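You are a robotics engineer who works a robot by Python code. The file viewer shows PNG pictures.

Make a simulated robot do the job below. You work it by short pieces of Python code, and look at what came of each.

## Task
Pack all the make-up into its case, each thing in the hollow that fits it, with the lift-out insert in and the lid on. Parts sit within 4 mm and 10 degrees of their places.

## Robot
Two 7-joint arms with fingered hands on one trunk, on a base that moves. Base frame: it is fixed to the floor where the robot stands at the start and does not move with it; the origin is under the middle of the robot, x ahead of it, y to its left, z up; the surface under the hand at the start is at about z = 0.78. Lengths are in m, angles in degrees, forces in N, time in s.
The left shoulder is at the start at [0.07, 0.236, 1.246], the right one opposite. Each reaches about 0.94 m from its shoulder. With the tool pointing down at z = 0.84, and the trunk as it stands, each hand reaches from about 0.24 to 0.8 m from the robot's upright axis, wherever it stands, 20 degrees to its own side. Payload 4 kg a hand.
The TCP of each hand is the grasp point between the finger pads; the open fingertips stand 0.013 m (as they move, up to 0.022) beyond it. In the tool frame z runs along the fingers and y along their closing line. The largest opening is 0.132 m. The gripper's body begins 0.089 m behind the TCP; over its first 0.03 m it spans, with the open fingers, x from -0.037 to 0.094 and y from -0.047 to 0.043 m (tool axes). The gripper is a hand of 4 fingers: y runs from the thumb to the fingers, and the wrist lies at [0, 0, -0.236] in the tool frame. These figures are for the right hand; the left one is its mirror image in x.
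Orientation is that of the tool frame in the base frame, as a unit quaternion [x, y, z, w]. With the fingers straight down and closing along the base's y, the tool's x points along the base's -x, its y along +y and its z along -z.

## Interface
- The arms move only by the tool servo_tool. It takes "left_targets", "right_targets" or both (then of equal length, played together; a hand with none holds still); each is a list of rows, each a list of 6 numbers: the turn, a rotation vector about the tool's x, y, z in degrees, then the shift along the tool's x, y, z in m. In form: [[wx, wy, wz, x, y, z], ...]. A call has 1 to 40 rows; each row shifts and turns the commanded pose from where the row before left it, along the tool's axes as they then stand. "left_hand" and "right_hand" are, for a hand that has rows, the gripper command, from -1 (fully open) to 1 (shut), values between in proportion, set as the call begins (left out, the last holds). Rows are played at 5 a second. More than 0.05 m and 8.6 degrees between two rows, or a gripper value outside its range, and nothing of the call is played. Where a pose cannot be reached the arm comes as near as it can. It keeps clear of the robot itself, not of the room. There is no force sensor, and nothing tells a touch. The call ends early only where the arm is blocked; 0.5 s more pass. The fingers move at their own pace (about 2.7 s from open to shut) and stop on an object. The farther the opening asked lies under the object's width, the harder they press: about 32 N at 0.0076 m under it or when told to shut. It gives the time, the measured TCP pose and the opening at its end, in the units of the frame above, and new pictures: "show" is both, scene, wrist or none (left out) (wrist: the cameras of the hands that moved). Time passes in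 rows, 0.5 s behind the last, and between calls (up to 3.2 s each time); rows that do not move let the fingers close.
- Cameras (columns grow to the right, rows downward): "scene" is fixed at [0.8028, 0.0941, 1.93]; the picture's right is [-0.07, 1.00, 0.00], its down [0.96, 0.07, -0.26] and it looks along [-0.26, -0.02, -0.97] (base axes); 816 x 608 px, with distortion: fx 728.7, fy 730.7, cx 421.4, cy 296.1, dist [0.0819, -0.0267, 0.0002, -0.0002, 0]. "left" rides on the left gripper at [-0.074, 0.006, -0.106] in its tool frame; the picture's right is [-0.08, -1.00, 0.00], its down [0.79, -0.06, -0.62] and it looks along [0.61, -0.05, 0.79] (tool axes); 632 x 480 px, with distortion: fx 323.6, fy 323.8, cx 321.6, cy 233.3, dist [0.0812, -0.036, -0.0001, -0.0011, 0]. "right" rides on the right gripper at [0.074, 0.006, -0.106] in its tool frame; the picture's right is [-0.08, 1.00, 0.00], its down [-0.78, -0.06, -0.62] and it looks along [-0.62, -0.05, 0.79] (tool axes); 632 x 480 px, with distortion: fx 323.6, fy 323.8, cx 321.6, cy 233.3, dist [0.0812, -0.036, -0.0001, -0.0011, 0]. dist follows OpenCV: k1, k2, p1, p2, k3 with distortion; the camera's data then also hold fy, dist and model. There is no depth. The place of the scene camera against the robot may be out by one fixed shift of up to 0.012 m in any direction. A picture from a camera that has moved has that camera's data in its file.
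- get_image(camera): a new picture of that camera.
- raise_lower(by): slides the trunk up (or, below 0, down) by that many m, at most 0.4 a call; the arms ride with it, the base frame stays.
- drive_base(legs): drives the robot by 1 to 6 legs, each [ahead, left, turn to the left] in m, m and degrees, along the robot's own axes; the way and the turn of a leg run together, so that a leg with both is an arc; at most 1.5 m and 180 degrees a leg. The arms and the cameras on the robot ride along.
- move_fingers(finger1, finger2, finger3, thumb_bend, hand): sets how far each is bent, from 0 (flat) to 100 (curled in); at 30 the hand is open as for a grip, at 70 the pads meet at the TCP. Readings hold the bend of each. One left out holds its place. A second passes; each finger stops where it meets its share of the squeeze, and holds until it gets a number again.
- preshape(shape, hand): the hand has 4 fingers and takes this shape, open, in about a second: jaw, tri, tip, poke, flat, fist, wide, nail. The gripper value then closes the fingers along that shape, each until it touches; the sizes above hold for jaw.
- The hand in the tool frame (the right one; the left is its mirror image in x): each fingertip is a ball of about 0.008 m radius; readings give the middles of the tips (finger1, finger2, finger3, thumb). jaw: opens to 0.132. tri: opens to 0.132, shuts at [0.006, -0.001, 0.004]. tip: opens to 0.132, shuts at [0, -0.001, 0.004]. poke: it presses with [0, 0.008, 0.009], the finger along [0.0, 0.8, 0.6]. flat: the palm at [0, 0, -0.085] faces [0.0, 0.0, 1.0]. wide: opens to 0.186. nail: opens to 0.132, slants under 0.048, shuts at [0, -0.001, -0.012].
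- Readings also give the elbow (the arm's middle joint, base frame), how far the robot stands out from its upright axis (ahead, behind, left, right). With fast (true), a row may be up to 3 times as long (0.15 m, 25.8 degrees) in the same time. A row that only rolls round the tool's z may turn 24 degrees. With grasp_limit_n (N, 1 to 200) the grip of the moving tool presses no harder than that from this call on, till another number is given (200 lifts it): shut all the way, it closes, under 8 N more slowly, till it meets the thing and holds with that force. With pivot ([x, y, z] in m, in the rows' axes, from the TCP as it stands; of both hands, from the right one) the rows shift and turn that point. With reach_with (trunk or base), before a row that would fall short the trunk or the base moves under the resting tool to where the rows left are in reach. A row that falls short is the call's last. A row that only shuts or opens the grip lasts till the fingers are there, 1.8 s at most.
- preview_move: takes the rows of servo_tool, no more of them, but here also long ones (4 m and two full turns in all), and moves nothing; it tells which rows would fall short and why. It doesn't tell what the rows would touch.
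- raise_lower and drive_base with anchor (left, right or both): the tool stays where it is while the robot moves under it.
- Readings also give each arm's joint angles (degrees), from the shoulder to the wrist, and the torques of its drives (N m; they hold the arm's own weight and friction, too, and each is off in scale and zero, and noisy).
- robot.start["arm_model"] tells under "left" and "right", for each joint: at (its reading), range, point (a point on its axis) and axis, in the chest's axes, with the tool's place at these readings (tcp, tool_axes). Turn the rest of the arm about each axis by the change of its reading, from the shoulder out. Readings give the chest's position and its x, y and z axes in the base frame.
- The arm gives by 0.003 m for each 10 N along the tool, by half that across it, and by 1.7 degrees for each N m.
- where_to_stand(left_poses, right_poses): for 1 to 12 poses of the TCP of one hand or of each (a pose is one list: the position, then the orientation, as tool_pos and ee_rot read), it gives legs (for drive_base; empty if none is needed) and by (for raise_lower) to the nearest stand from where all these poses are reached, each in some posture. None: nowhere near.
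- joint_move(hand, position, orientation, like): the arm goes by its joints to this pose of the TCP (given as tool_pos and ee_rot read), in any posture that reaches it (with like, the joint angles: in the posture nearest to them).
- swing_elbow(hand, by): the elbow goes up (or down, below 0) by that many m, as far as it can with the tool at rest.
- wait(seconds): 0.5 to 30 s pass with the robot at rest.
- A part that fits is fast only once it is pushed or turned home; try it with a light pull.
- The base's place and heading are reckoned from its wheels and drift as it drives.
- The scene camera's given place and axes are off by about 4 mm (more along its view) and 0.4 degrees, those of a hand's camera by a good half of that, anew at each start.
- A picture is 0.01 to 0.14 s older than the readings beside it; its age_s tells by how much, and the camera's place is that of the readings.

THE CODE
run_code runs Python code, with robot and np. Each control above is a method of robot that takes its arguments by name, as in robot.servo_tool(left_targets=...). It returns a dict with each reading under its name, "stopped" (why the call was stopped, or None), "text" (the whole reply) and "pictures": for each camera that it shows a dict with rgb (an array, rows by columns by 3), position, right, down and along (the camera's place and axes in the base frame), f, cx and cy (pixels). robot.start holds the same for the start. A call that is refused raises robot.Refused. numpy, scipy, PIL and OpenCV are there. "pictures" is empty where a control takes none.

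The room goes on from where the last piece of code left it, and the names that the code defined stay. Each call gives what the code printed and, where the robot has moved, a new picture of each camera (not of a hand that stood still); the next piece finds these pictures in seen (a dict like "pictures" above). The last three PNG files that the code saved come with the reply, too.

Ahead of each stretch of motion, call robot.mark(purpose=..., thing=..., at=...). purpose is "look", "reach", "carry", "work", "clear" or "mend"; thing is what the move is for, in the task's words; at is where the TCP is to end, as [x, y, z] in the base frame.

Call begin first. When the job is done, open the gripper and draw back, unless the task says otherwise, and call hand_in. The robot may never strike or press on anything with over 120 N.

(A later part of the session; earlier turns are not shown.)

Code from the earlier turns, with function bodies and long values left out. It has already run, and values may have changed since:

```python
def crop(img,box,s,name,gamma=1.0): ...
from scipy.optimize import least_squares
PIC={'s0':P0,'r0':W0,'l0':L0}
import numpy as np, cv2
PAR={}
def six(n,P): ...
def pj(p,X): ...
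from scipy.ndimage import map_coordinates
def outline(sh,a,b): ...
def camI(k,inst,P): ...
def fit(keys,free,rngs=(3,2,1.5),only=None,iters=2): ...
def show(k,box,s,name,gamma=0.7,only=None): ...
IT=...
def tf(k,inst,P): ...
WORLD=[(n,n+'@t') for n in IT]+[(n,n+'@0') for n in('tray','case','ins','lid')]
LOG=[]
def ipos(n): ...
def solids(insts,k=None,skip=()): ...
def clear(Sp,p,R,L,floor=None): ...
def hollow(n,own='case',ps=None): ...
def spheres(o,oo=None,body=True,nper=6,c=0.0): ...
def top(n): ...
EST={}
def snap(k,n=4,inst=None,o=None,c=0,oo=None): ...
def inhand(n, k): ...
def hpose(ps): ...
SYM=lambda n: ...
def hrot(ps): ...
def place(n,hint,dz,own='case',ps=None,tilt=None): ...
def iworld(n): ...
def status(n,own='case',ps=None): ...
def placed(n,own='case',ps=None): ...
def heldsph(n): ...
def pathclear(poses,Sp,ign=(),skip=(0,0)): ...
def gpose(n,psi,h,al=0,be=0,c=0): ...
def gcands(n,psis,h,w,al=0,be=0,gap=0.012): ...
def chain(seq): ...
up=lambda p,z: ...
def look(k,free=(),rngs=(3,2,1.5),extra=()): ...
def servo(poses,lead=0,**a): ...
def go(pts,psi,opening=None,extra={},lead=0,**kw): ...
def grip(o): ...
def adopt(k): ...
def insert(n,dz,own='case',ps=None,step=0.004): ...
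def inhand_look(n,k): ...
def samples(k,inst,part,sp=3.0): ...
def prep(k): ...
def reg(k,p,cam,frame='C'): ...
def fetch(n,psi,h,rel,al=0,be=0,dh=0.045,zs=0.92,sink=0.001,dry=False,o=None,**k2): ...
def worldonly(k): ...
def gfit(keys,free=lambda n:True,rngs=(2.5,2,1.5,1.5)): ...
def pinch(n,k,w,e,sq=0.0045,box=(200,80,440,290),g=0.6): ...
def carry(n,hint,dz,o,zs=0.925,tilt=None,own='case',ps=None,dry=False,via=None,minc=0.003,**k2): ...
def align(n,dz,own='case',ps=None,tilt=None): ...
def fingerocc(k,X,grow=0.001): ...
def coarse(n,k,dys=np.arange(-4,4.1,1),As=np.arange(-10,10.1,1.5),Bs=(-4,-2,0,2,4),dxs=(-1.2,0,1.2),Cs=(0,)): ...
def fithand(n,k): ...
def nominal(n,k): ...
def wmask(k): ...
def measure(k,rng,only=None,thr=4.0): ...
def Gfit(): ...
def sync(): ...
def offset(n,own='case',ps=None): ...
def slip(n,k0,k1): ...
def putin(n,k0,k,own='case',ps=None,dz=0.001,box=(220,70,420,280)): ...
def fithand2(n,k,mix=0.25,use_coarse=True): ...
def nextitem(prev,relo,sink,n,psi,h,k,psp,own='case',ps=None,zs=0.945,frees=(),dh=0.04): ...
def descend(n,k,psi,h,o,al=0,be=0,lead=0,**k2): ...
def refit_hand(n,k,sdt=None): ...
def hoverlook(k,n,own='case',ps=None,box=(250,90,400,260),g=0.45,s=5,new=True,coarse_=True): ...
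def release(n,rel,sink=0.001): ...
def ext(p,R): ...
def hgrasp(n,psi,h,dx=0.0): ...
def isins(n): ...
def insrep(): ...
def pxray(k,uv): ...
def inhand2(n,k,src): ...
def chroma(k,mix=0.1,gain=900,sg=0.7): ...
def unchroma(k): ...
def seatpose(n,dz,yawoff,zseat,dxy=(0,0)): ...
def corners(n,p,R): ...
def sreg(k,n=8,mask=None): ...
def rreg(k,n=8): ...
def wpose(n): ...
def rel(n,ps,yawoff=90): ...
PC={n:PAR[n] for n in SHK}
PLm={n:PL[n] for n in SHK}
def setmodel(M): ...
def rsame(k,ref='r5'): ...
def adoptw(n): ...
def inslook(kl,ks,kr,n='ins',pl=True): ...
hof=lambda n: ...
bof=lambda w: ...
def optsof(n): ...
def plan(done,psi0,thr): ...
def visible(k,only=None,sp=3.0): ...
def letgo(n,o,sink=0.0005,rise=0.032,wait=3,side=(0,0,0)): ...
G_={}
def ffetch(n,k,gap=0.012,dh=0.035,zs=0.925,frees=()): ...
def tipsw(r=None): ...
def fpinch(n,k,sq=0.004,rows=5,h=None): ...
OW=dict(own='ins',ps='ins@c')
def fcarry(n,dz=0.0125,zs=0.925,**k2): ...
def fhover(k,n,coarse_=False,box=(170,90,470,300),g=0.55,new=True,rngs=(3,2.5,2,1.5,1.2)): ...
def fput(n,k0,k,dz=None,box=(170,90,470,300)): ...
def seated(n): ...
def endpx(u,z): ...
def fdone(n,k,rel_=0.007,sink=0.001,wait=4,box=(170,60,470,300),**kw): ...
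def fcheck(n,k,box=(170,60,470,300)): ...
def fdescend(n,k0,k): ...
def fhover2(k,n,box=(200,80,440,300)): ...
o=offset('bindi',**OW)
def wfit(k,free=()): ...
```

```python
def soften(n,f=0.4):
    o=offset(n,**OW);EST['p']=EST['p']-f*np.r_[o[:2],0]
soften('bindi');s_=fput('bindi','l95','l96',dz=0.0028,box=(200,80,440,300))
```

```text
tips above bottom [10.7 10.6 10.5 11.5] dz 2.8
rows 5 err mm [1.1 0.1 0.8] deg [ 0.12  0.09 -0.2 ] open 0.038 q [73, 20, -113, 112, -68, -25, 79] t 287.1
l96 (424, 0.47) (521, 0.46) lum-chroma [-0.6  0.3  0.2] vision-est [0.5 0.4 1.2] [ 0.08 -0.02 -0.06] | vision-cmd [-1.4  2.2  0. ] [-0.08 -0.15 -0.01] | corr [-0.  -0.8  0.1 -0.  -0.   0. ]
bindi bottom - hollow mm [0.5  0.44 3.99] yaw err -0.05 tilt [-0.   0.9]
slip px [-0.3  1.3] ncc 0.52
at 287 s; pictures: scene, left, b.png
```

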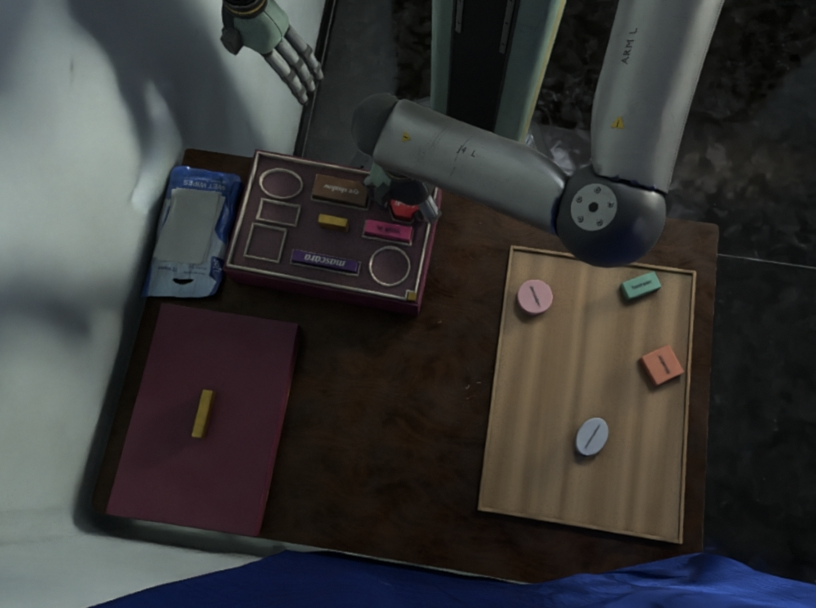

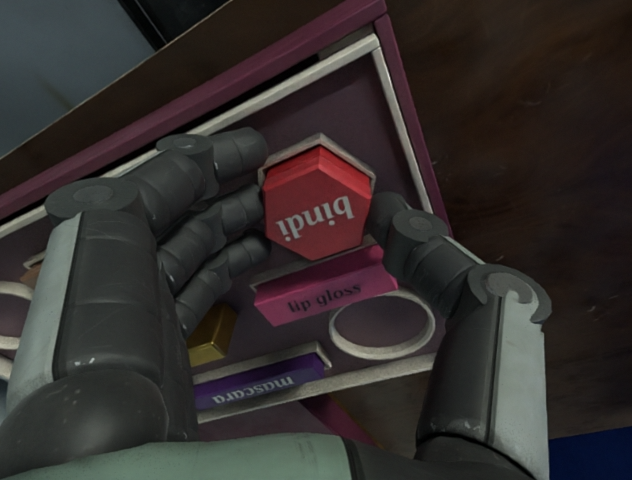

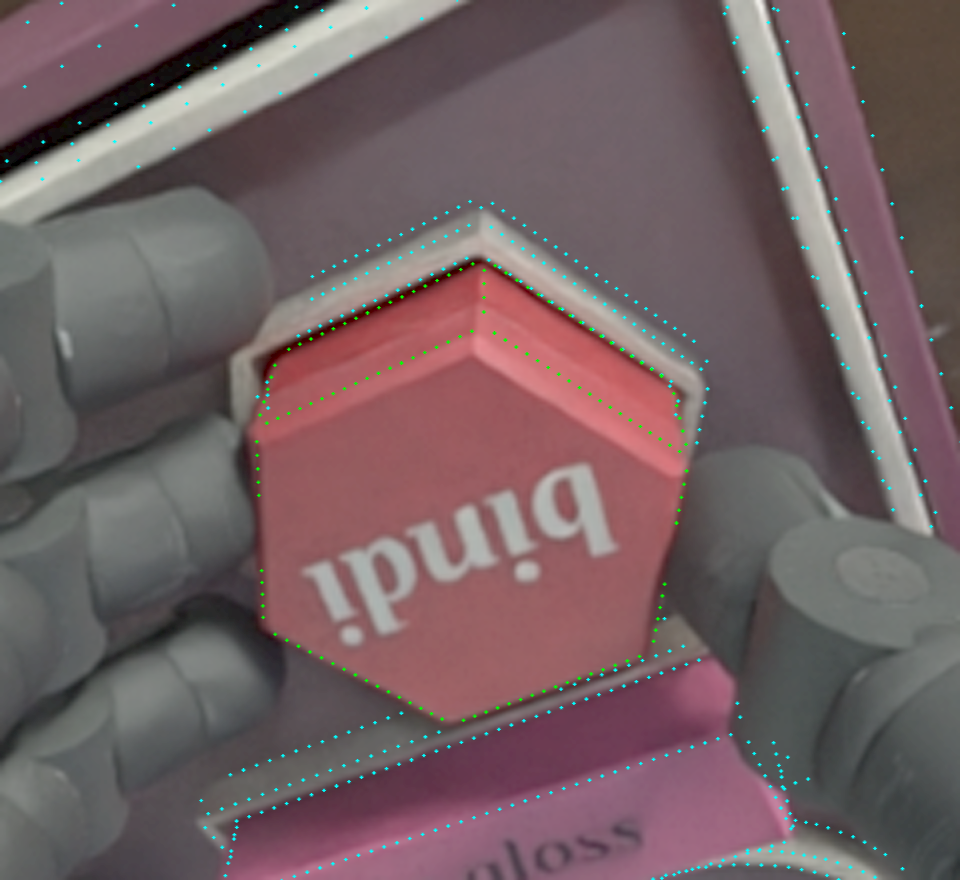

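```python
fdone('bindi','l97',rel_=0.0065,sink=0.0012,box=(200,60,440,280))
```

```text
rows 8 err mm [ 0.3 -2.  -0.7] deg [-0.08  0.14 -0.14] open 0.048 q [76, 20, -112, 117, -71, -22, 83] t 289.5
[0.0315, 0.0318, 0.032, -0.0327]
l97 (576, 0.47) (613, 0.5) lum-chroma [-0.3  0.4  0.4] vision-est [-1.  -0.9 -0.6] [-0.12  0.04  0.04] | vision-cmd [-2.5  1.3 -0.6] [-0.2  -0.11  0.03] | corr [-0.1 -0.8 -0.7 -0.  -0.   0. ]
bindi seated (80, 0.41) rel. hollow mm [ 1.4 -0.6  0. ] tilt [-0. -0.] yaw 0.5
bindi free (91, 0.23) rel. hollow mm [ 0.9 -0.3  1.6] tilt [ 0.1 -0.3] yaw 0.7
at 290 s; pictures: scene, left, b.png
```

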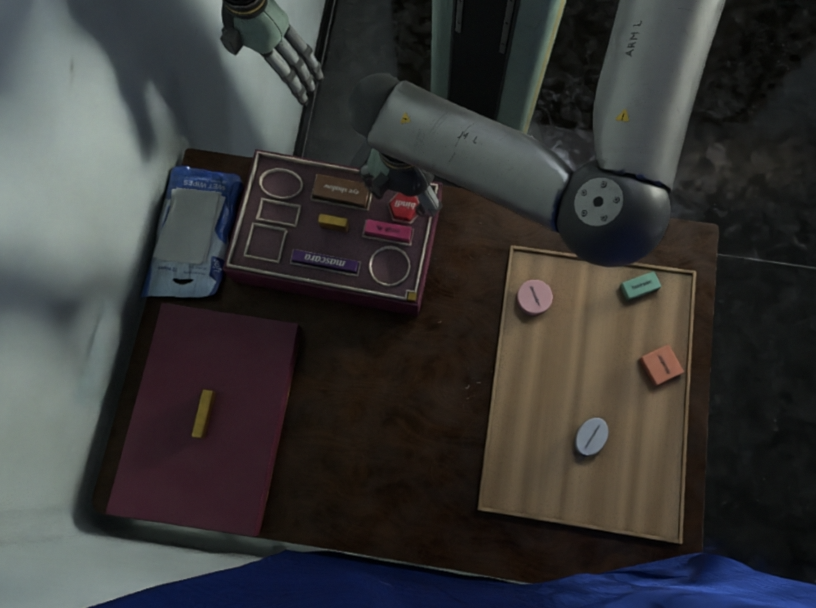

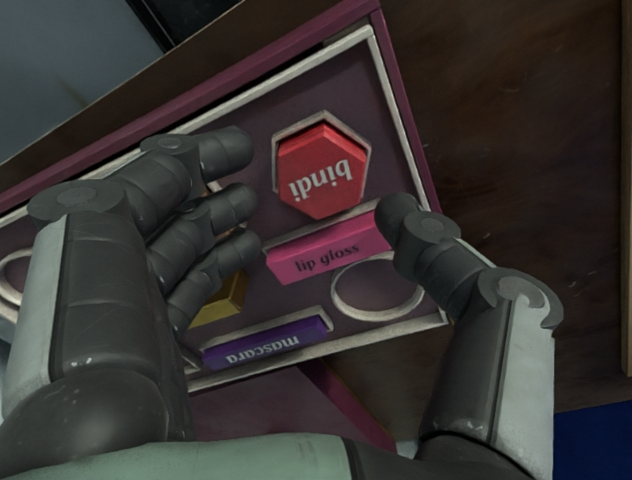

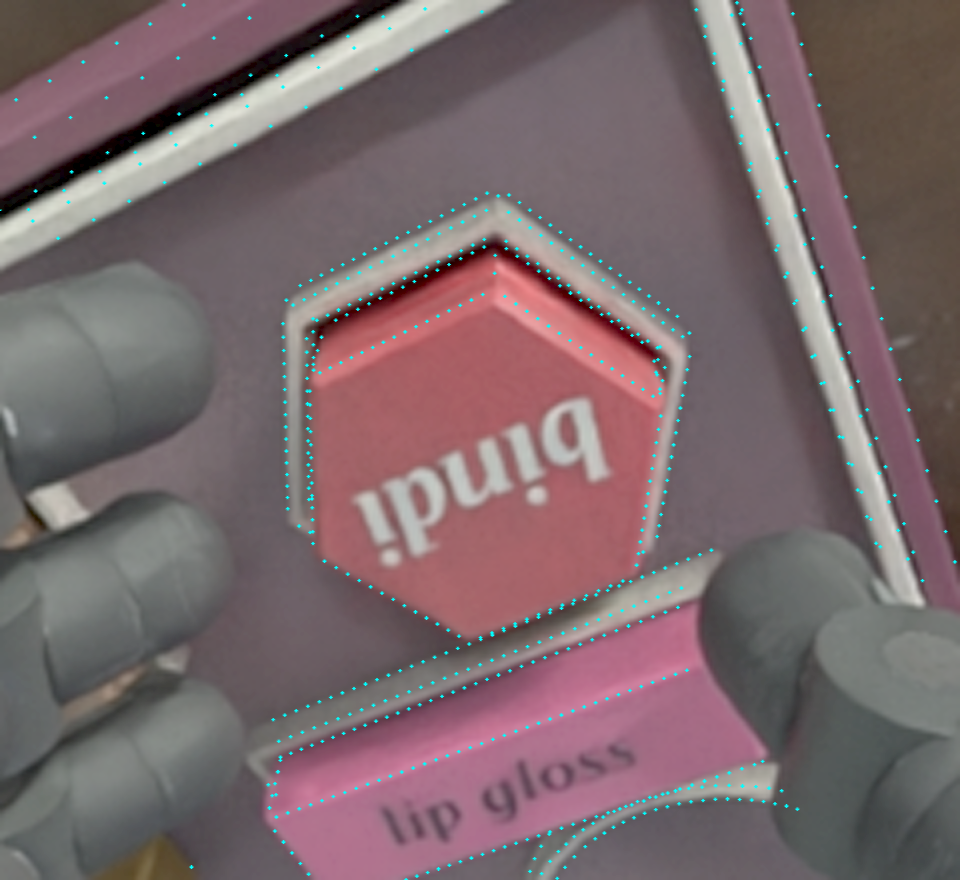

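```python
ffetch('oval','l98');crop(PIC['l98']['rgb'],(240,70,400,250),5,'b.png',0.7)
```

```text
25 31 36 37 37 45 50 50 50 50 50 50 50 50 36 29 25 bindi/body:1 | 22.4 bindi/body:1
rows 17 err mm [-0.1 -1.  -2.1] deg [ 0.22  0.09 -0.04] open 0.0531 q [79, 55, -122, 72, -48, 7, 14] t 294.0
l98 (253, 0.32) vision-est [0.3 0.6 0.3] [0.21 0.12 0.06] | vision-cmd [0.2 1.1 0.6] [ 0.12 -0.05 -0.16] | corr [-0.9 -1.1  0.4 -0.   0.   0. ]
[0.7067 0.334  0.7885] -31.8 was [0.7065 0.3339 0.7885] -31.9
at 294 s; pictures: scene, left, a.png, b.png
```

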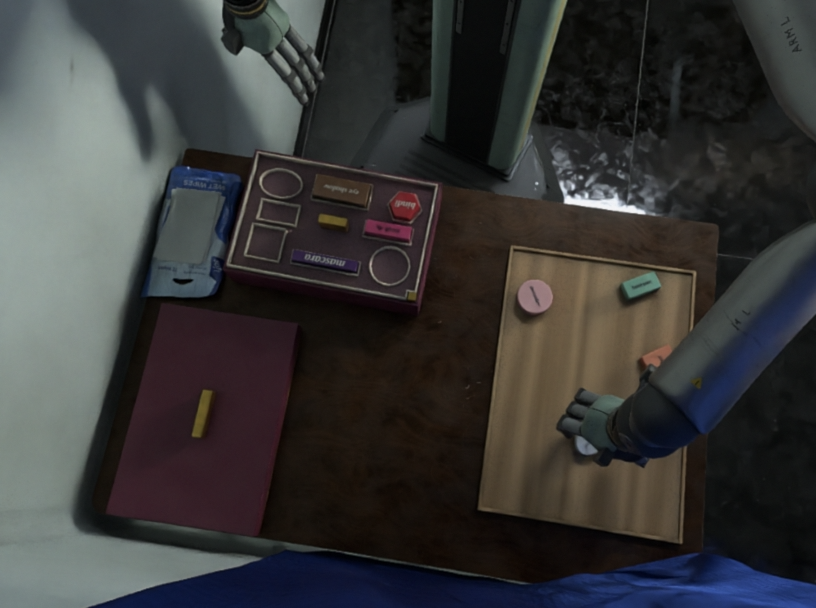

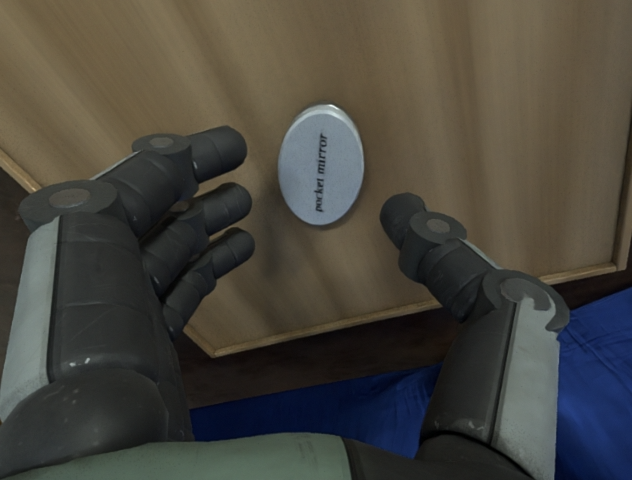

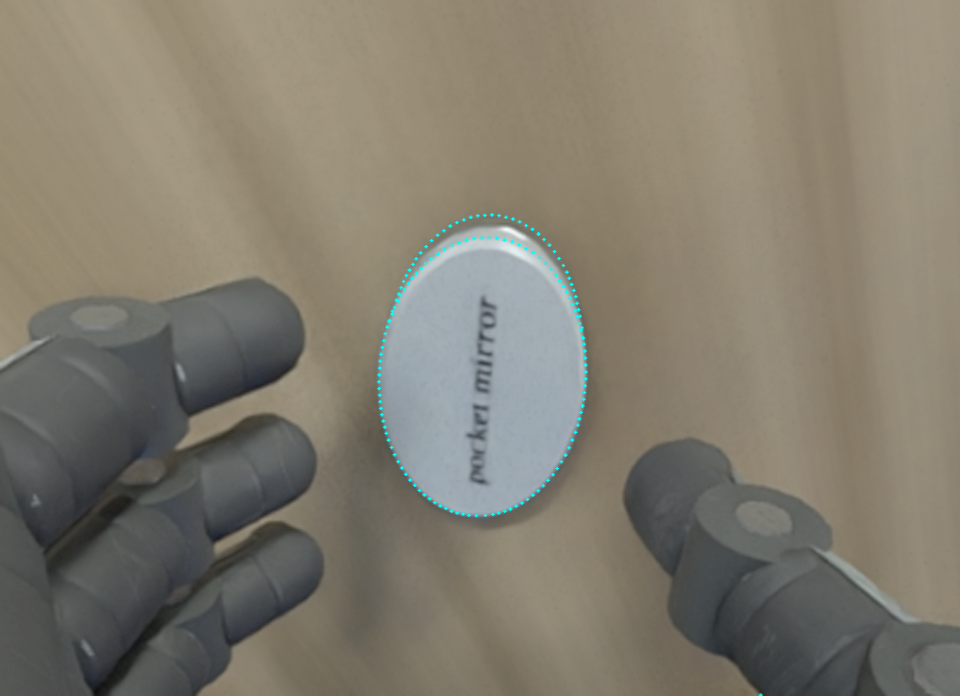

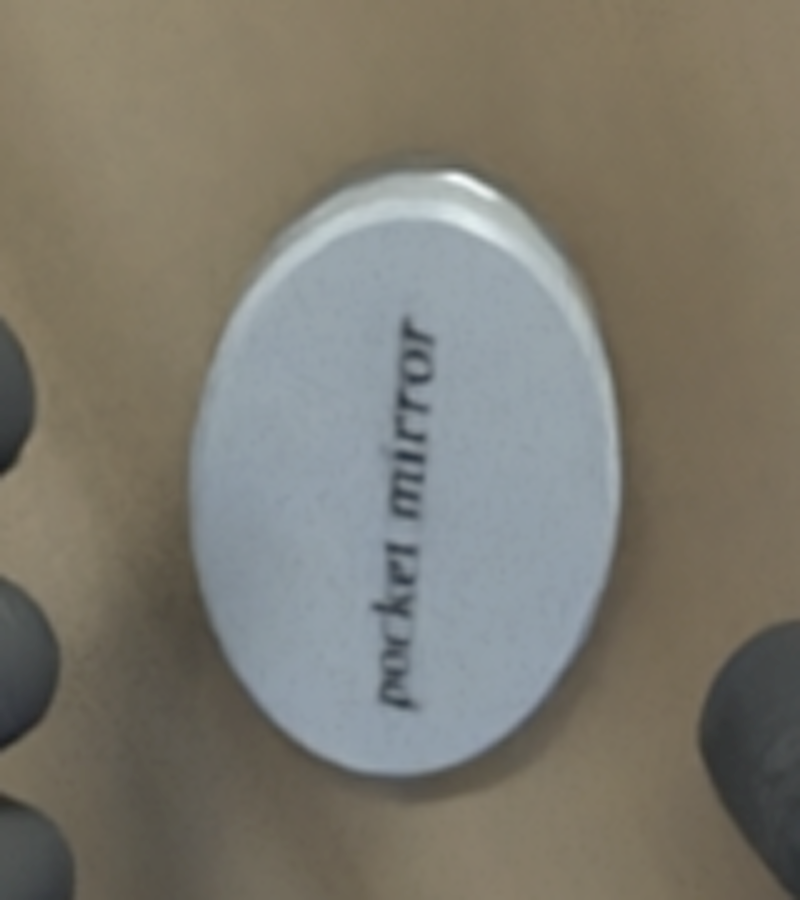

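```python
fdescend('oval','l98','l99')
assert abs(PAR['oval:b1']-0.0209)<0.0008 and abs(PAR['oval:hb']-0.0142)<0.0015
fpinch('oval','l100',h=0.0098)
```

```text
rows 6 err mm [ 0.7 -2.1 -1.3] deg [-0.29 -0.01 -0.15] open 0.0531 q [74, 52, -122, 67, -44, 9, 13] t 295.5
l99 (158, 0.42) vision-est [ 1.2 -0.3 -0.5] [-0.34 -0.18 -0.01] | vision-cmd [1.4 0.9 0.1] [-0.22 -0.23 -0.16] | corr [-0.1 -0.2 -0.2 -0.   0.  -0. ]
25 pics {'oval:a1': (30.8, 30.4), 'oval:hb': (13.9, 14.5), 'oval:b1': (20.9, 21.1)}
tips rel. item (hand x,y) / height [[21.2, 36.3, 10.8], [-1.3, 35.4, 10.6], [-24.7, 35.4, 10.2], [-0.9, -35.3, 10.9]]
shift [-0.7  1.  -0.5]
rows 5 err mm [-2.8 -0.4  0.5] deg [-0.12 -0.02 -0.14] open 0.0377 q [74, 52, -122, 67, -44, 8, 13] t 297.8
[0.0259, 0.0276, 0.0253, -0.028]
l100 (71, 0.55) vision-est [-2.2 -0.7  0.7] [-0.04 -0.05 -0.02] | vision-cmd [-0.8  0.2  0.9] [-0.26 -0.28 -0.19] | corr [-0.1 -1.1  0.5 -0.   0.   0. ]
(95, 0.37) [  -0.92   -2.84  -14.53   -2.18   -0.4  -179.97] -> [  -1.99    0.28  -14.73   -7.83   -1.85 -183.37]
tip heights [10.  10.9 10.5  9.9]
at 298 s; pictures: scene, left, b.png, a.png
```

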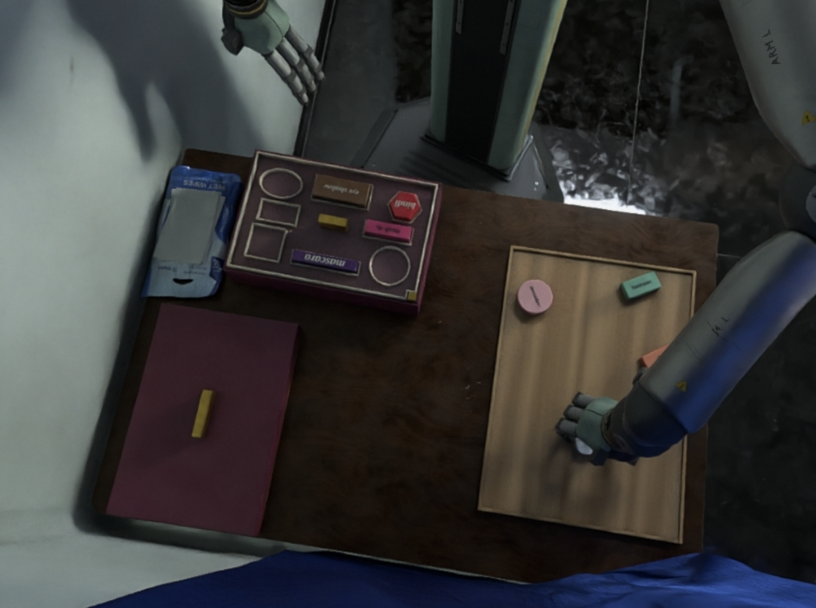

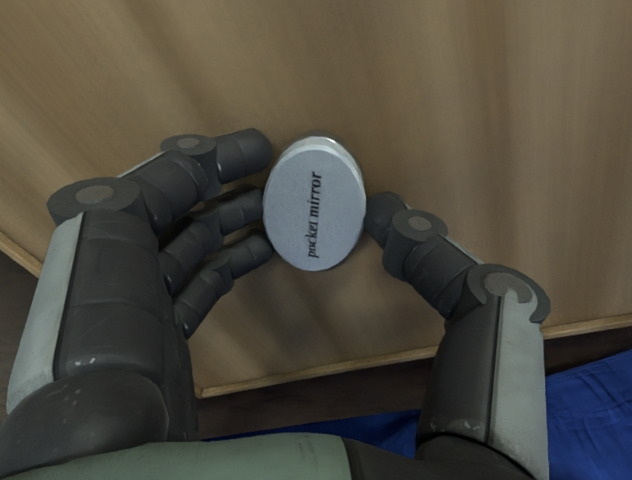

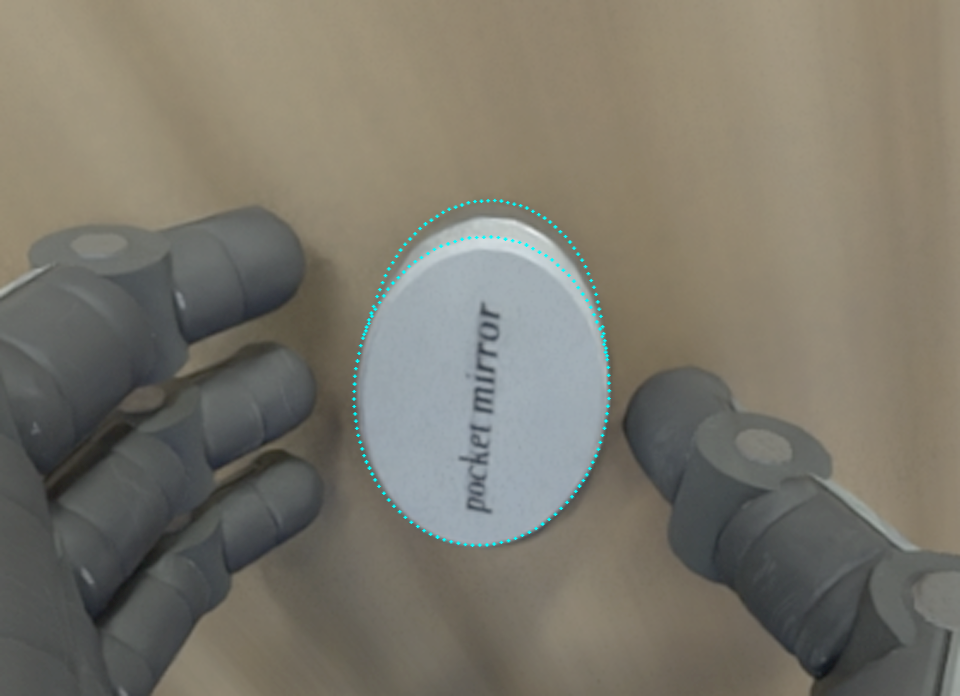

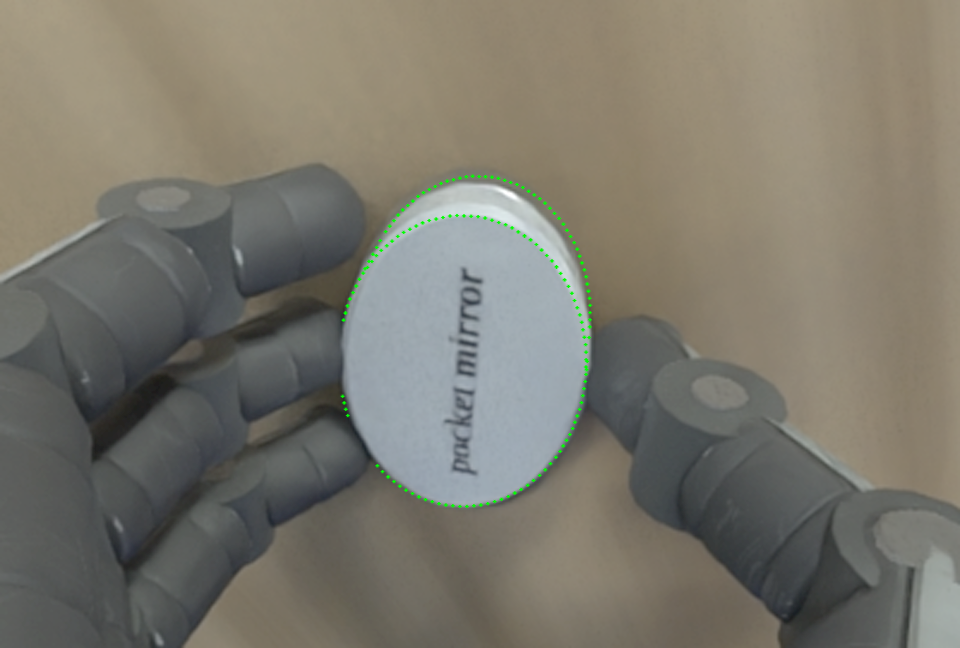

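```python
def hp_img(k,sg):
    g=np.log(PIC[k]['rgbf'].mean(2)+8).astype(np.float32);return cv2.GaussianBlur(g,(0,0),sg)
def toppts(n,shr=0.0035,st=0.0004):
    a=PAR[n+':a1'];b=PAR.get(n+':b1',a);P_=outline(IT[n][0],a-shr,b-shr);m=np.abs(P_).max(0)
    g=np.stack(np.meshgrid(np.arange(-m[0],m[0],st),np.arange(-m[1],m[1],st)),-1).reshape(-1,2)
    ok=np.array([cv2.pointPolygonTest((P_*1e3).astype(np.float32),(float(x*1e3),float(y*1e3)),False)>0 for x,y in g]);return np.c_[g[ok],np.full(ok.sum(),top(n))]
def samp(k,inst,P,X,img):
    t,R=tf(k,inst,P);uv=pj(camI(k,inst,P),X@R.T+t);return map_coordinates(img,[uv[:,1],uv[:,0]],order=1,mode='nearest')
def track(n,k0,ps0,k,ps,sd=(0.0005,1.0,1.0),nomi=None):
    X=toppts(n);B_=np.c_[np.ones(len(X)),X[:,:2]*30,(X[:,:2]*30)**2,X[:,0]*X[:,1]*900];Q_=np.linalg.qr(B_)[0]
    def nz(v):v=v-Q_@(Q_.T@v);return v/v.std()
    x0=six(ps,PAR).copy() if nomi is None else np.array(nomi,float);sc=np.array([1e-3]*3+[1,1,1]);x=np.zeros(6)
    def Pof(x):return dict(PAR,**{ps+'.'+s_:v for s_,v in zip('xyzabc',x0+x*sc)})
    for sg in(3,1.5,0.7):
        T=nz(samp(k0,(n,ps0),PAR,X,hp_img(k0,sg)));I=hp_img(k,sg)
        f=lambda x:np.r_[(nz(samp(k,(n,ps),Pof(x),X,I))-T)*np.sqrt(300/len(X))/0.3,x[2]*1e-3/sd[0],x[3]/sd[1],x[4]/sd[2]]
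        if sg==3:x=min([np.array([u,v,0,0,0,0.]) for u in(-3,-1.5,0,1.5,3) for v in(-3,-1.5,0,1.5,3)],key=lambda x:(f(x)**2).sum())
        x=least_squares(f,x,diff_step=None,x_scale=1.0,jac=lambda x:np.stack([(f(x+e*0.05)-f(x-e*0.05))/0.1 for e in np.eye(6)],1),max_nfev=25).x
    PAR.update(Pof(x));ncc=(nz(samp(k,(n,ps),PAR,X,I))*T).mean();print('track ncc',round(ncc,3),hpose(ps));return ncc
PAR['oval:b1']=0.0208;PAR['oval:a1']=0.0305;PAR['oval:hb']=0.0145
print(fit(['l99'],lambda m:m.startswith('oval@t.'),rngs=(1.5,1.2),only=['oval@t'])[1:],ipos('oval'),PAR['oval@t.c'])
inhand('oval','l100');NOM={'oval':six('oval@h',PAR).copy()};print(hpose('oval@h'))
track('oval','l99','oval@t','l100','oval@h');show('l100',(200,80,440,300),4,'a.png',0.7);show('l99',(200,80,440,300),4,'b.png',0.7)
```

```text
(132, 0.16) [0.7069862  0.33535244 0.78846527] -31.519466502809237
[  -0.87   -3.09  -14.52   -2.18   -0.4  -179.69]
track ncc 0.98 [  -0.82    0.83  -14.3    -2.01   -0.05 -179.68]
at 298 s; pictures: a.png, b.png
```

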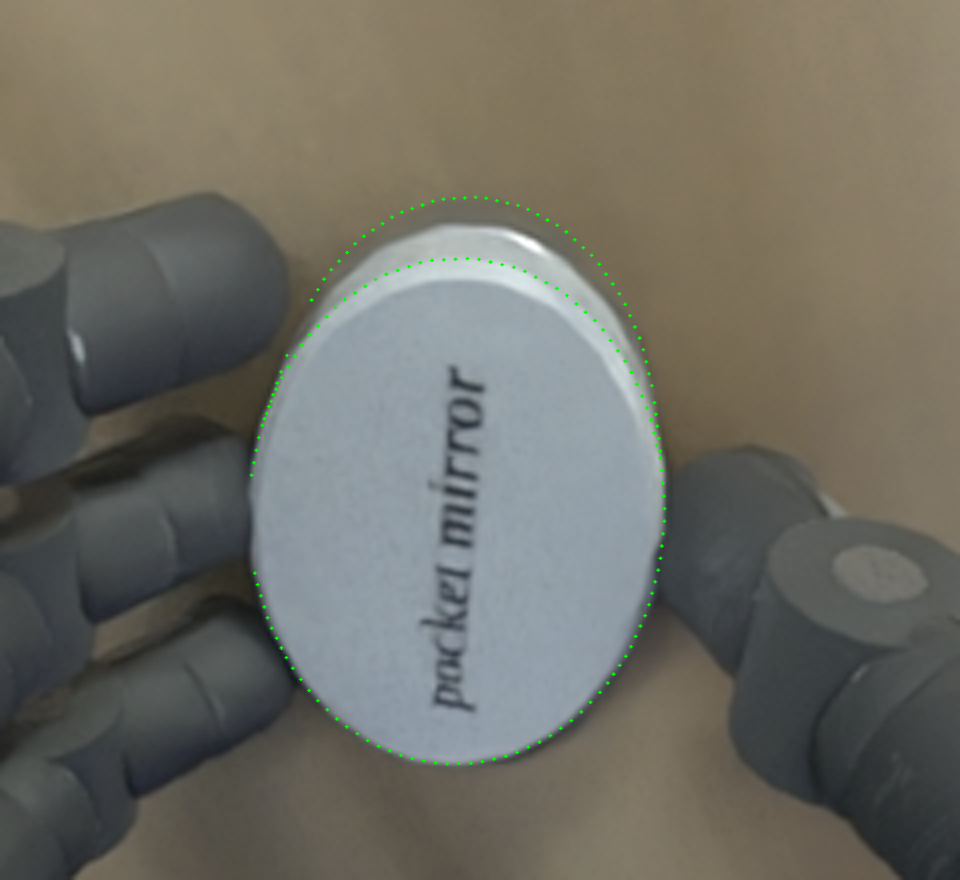

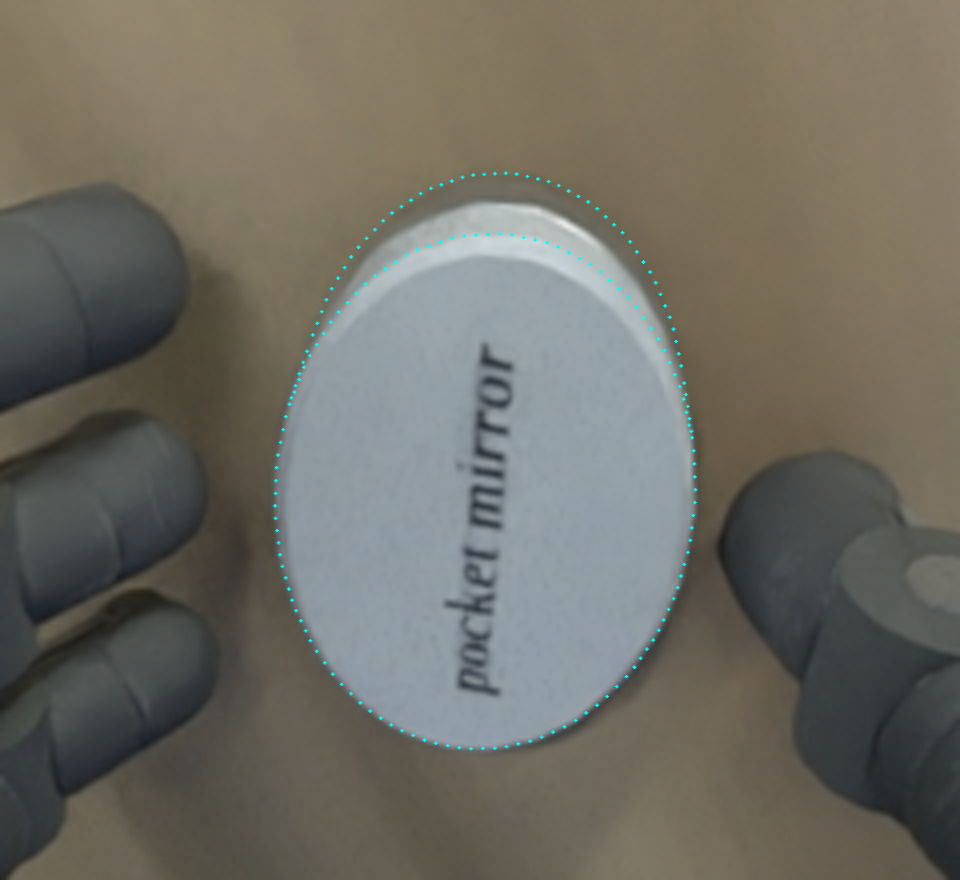

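```python
def thover(k,n,k0,box=(200,80,440,300)):
    snap(k);wfit(k);track(n,k0,n+'@t',k,n+'@h');status(n,**OW);show(k,box,4,'a.png',0.6)
fcarry('oval',dz=0.0115);thover('l101','oval','l99')
```

```text
psi 82.6 hand 50 50 50 50 50 50 50 50 50 50 50 48 47 43 34 31 33 32 42 34 16 10 6 ins/Hhair:3 | item 50 50 50 50 50 50 50 50 50 50 50 46 45 46 39 29 29 29 34 33 15 9 5 ins/Hoval:9
rows 23 err mm [ 0.2  0.3 -1.1] deg [-0.01 -0.14 -0.11] open 0.0369 q [78, -13, -115, 77, -65, -5, 18] t 303.4
l101 (732, 0.43) (643, 0.47) lum-chroma [ 0.2 -0.1  0.3] vision-est [-0.3 -0.5 -0.6] [-0.04 -0.17 -0.06] | vision-cmd [-2.5  1.5 -0.5] [-0.12 -0.35 -0.26] | corr [-0.4  0.3  0.9  0.  -0.   0. ]
track ncc 0.906 [  -0.38   -0.48  -15.15   -3.68   -3.14 -179.59]
oval bottom - hollow mm [ 1.03 -0.22 10.03] yaw err 0.03 tilt [-2.2 -2.8]
at 303 s; pictures: scene, left, a.png
```

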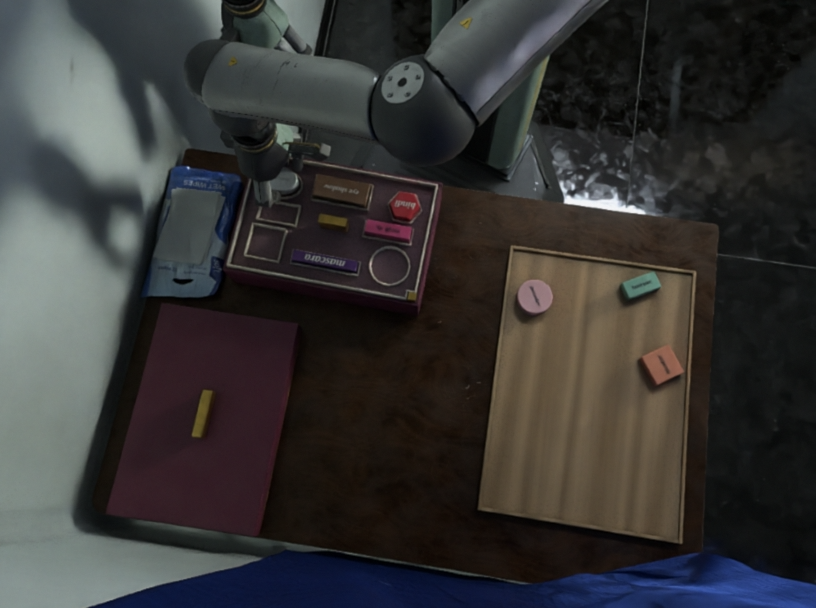

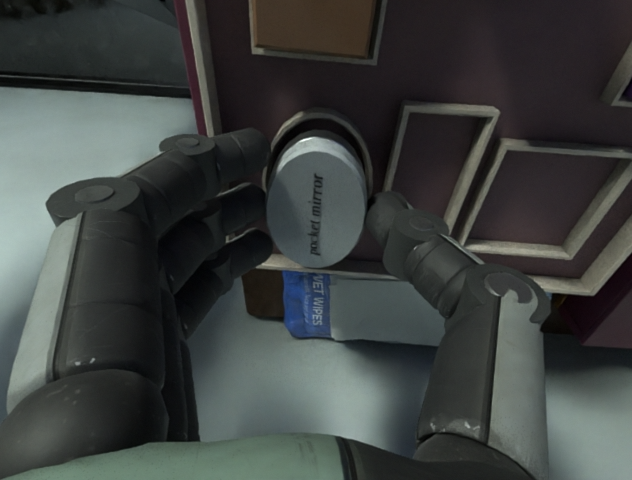

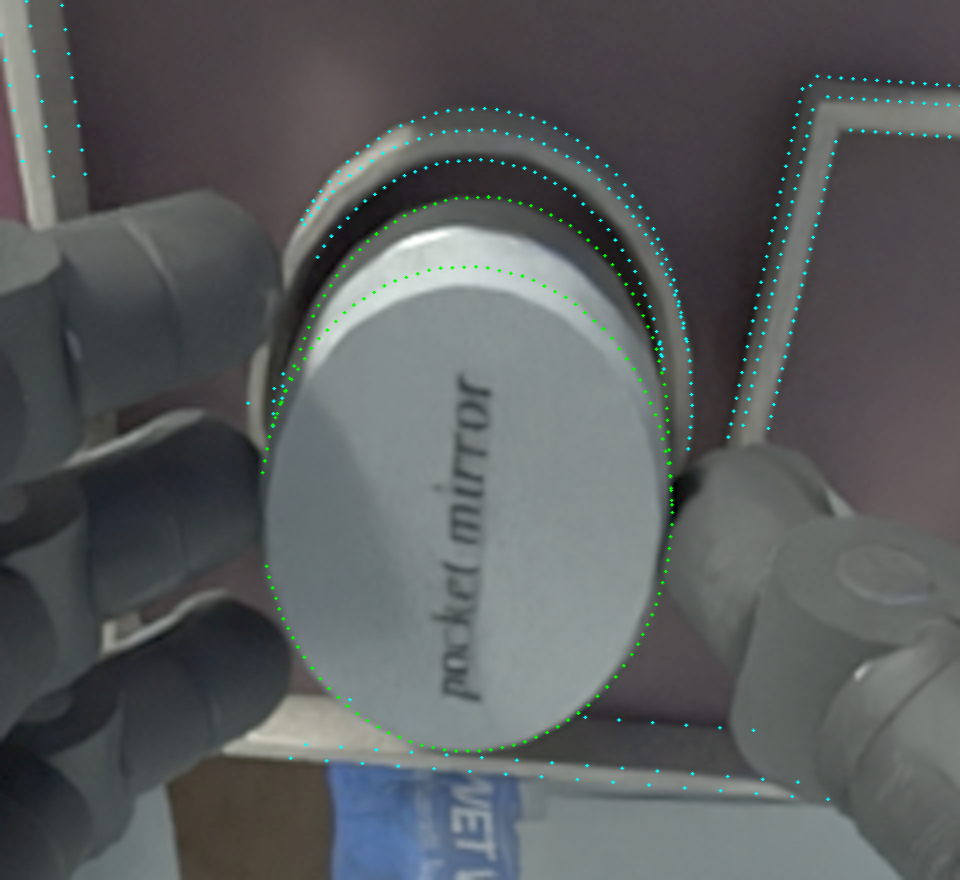

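```python
track('oval','l99','oval@t','l101','oval@h',sd=(0.0007,1.5,3.0));status('oval',**OW)
soften('oval',0.3);align('oval',0.0086,**OW);thover('l102','oval','l99')
```

```text
track ncc 0.907 [  -0.92   -1.06  -15.79   -5.94   -2.79 -179.64]
oval bottom - hollow mm [ 1.52 -0.83  9.38] yaw err 0.04 tilt [-4.4 -2.2]
rows 4 err mm [ 1.7 -0.5  0.2] deg [-0.1   0.3  -0.08] open 0.0369 q [77, -9, -114, 78, -61, -3, 15] t 304.6
l102 (681, 0.47) (619, 0.45) lum-chroma [ 0.1 -0.   0.3] vision-est [0.4 0.6 0.3] [-0.02  0.21  0.  ] | vision-cmd [-2.6  2.3 -0.2] [-0.14 -0.13 -0.26] | corr [-0.7 -1.3  0.9 -0.  -0.1  0.1]
track ncc 0.92 [  -0.84   -1.1   -15.81   -6.1    -3.1  -179.74]
oval bottom - hollow mm [0.36 0.67 8.87] yaw err -0.11 tilt [ 0.  -0.3]
at 305 s; pictures: scene, left, a.png
```

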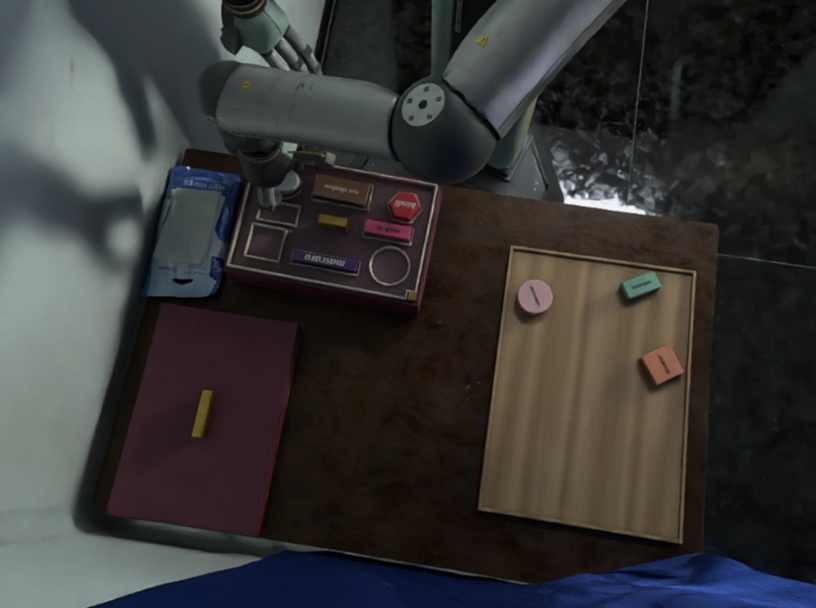

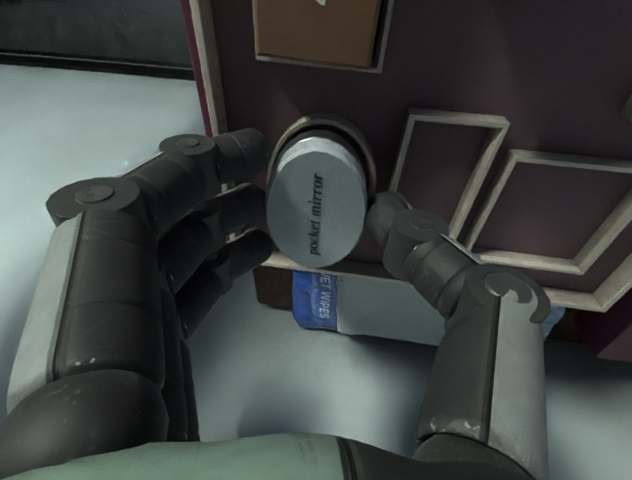

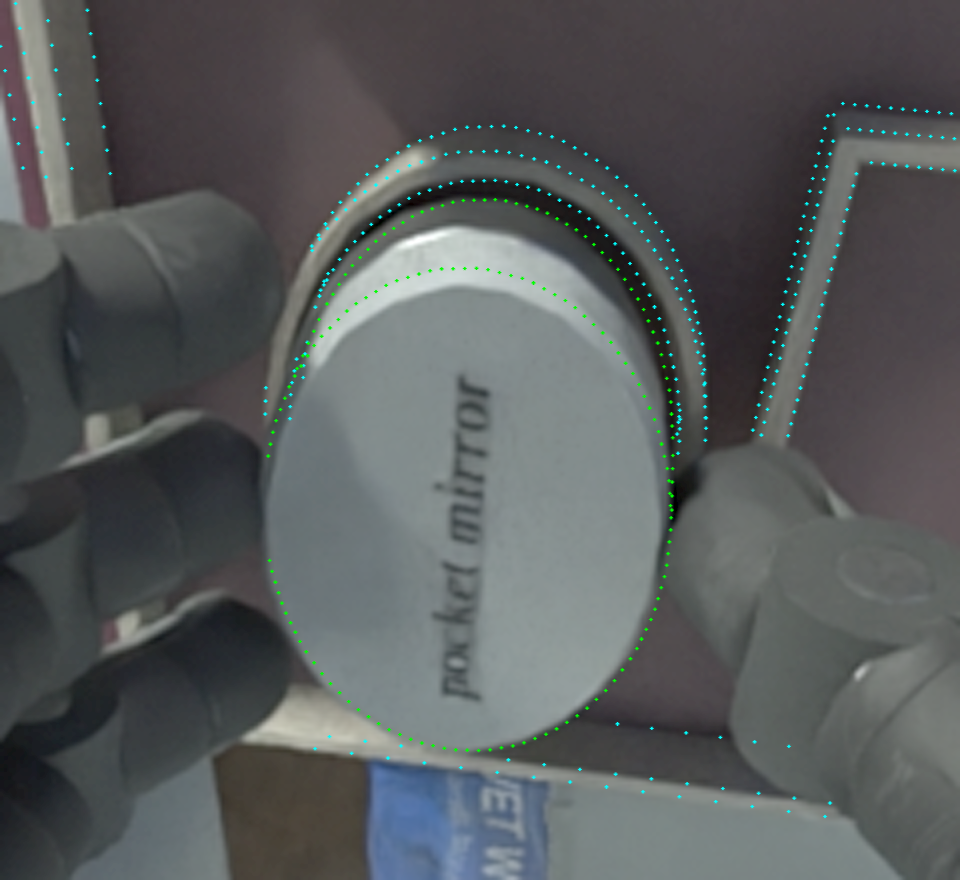

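```python
t,R=iworld('oval');print('tips above bottom',((tipsw()[:,2]-t[2])*1e3).round(1),np.array(LOG[-1]['left_fingertips']).round(4).tolist())
Lins=solids([('ins','ins@c')])
def room(n,dzs=(0.006,0.005,0.004,0.003,0.002)):
    w=G_[n]['w'];Sp=spheres(w-0.001);t,R=iworld(n);hp=hollow(n,**OW)[0];L=solids([i for i in WORLD if i[1].endswith('@c')])
    for dz in dzs:
        p=EST['p']+hp+[0,0,dz]-t;c=clear(Sp,p,EST['R'],L);print(dz,round(c[0]*1e3,1),c[1],end=' | ')
room('oval')
```

```text
tips above bottom [12.  12.5 14.9  8.7] [[-0.0227, 0.0259, 0.0055], [0.0004, 0.0278, 0.0063], [0.0225, 0.0265, 0.0049], [0.0006, -0.0286, 0.0041]]
0.006 0.1 ins/Hhair:3 | 0.005 -0.9 ins/Hhair:3 | 0.004 -1.9 ins/Hhair:3 | 0.003 -2.9 ins/Hhair:3 | 0.002 -3.9 ins/Hhair:3 |
at 305 s; pictures: none, as the robot has not moved
```

```python
def tipline():
    T=np.array(LOG[-1]['left_fingertips']);return -np.degrees((T[1,2]-T[3,2])/(T[1,1]-T[3,1]))
print(tipline())
nm=NOM['oval'].copy();nm[1]=-0.0005;nm[4]=-3;nm[2]=-0.0146;nm[3]=-2.5
for k in('l101','l102'):
    for sd in((0.0004,0.4,3.0),(0.0002,0.2,3.0)):track('oval','l99','oval@t',k,'oval@h',sd=sd,nomi=nm)
status('oval',**OW);show('l102',(200,80,440,300),4,'a.png',0.6)
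```

```text
-2.2349417540564023
track ncc 0.906 [  -0.14   -0.25  -14.89   -2.81   -3.35 -179.59]
track ncc 0.905 [   0.03   -0.19  -14.69   -2.58   -3.48 -179.59]
track ncc 0.919 [   0.14   -0.23  -14.67   -2.74   -3.83 -179.69]
track ncc 0.919 [   0.19   -0.19  -14.62   -2.57   -3.86 -179.69]
oval bottom - hollow mm [-0.28  1.85 10.1 ] yaw err -0.22 tilt [ 3.4 -1.5]
at 305 s; pictures: a.png
```

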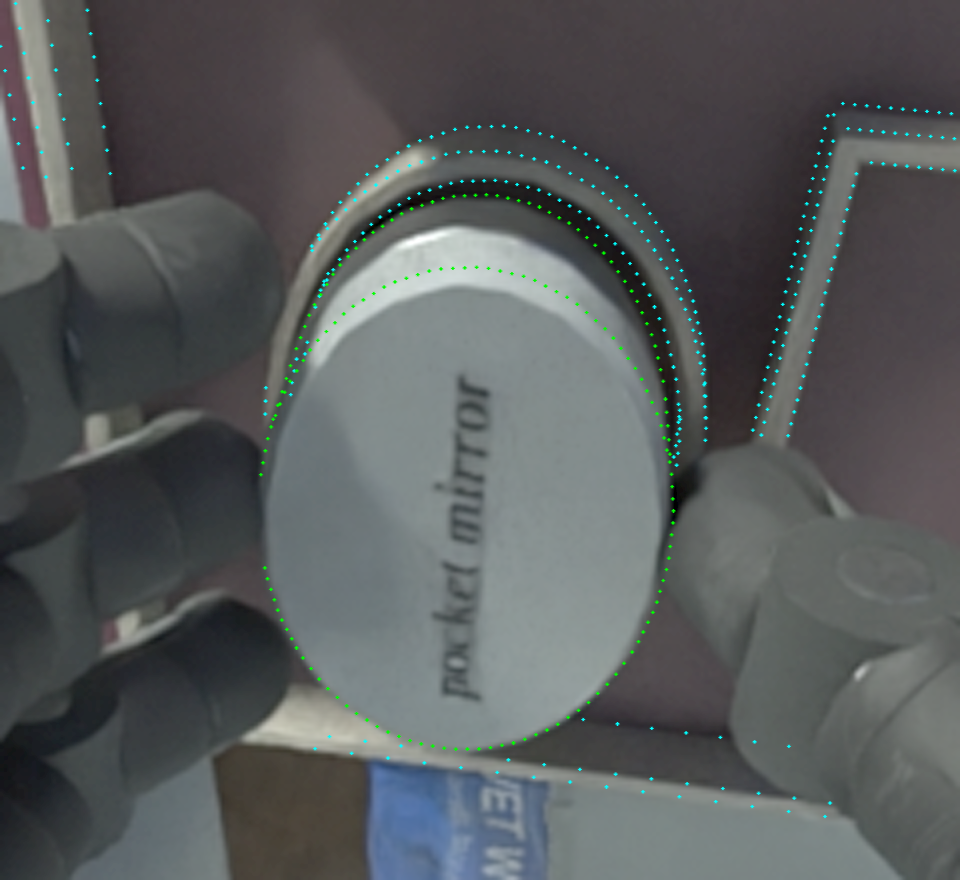

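```python
nm[2]=-0.0150;nm[3]=-3.0
track('oval','l99','oval@t','l102','oval@h',sd=(0.0002,0.2,3.0),nomi=nm);status('oval',**OW)
soften('oval',0.25);align('oval',0.0078,**OW)
snap('l103');wfit('l103');track('oval','l99','oval@t','l103','oval@h',sd=(0.0002,0.2,3.0),nomi=nm);status('oval',**OW);show('l103',(240,90,400,230),6,'a.png',0.5);room('oval')
```

```text
track ncc 0.919 [  -0.13   -0.32  -15.     -3.05   -3.63 -179.69]
oval bottom - hollow mm [-0.24  1.51  9.73] yaw err -0.19 tilt [ 3.  -1.2]
rows 4 err mm [-0.3 -0.6 -1.6] deg [ 0.02 -0.03  0.11] open 0.0369 q [78, -10, -116, 81, -60, -6, 19] t 305.8
l103 (655, 0.42) (592, 0.42) lum-chroma [ 0.2 -0.1  0.3] vision-est [-1.2  0.5 -0.2] [ 0.15 -0.21  0.21] | vision-cmd [-3.7  2.4 -0.4] [ 0.01 -0.34 -0.04] | corr [-1.3 -0.8  0.  -0.  -0.   0.1]
track ncc 0.906 [  -0.18   -0.36  -15.08   -3.09   -3.74 -179.66]
oval bottom - hollow mm [-1.15  0.46  7.53] yaw err 0.24 tilt [-0.3 -0.3]
0.006 1.0 ins/Hhair:3 | 0.005 -0.0 ins/Hhair:3 | 0.004 -1.0 ins/Hhair:3 | 0.003 -2.0 ins/Hhair:3 | 0.002 -3.0 ins/Hhair:3 |
at 306 s; pictures: scene, left, a.png
```

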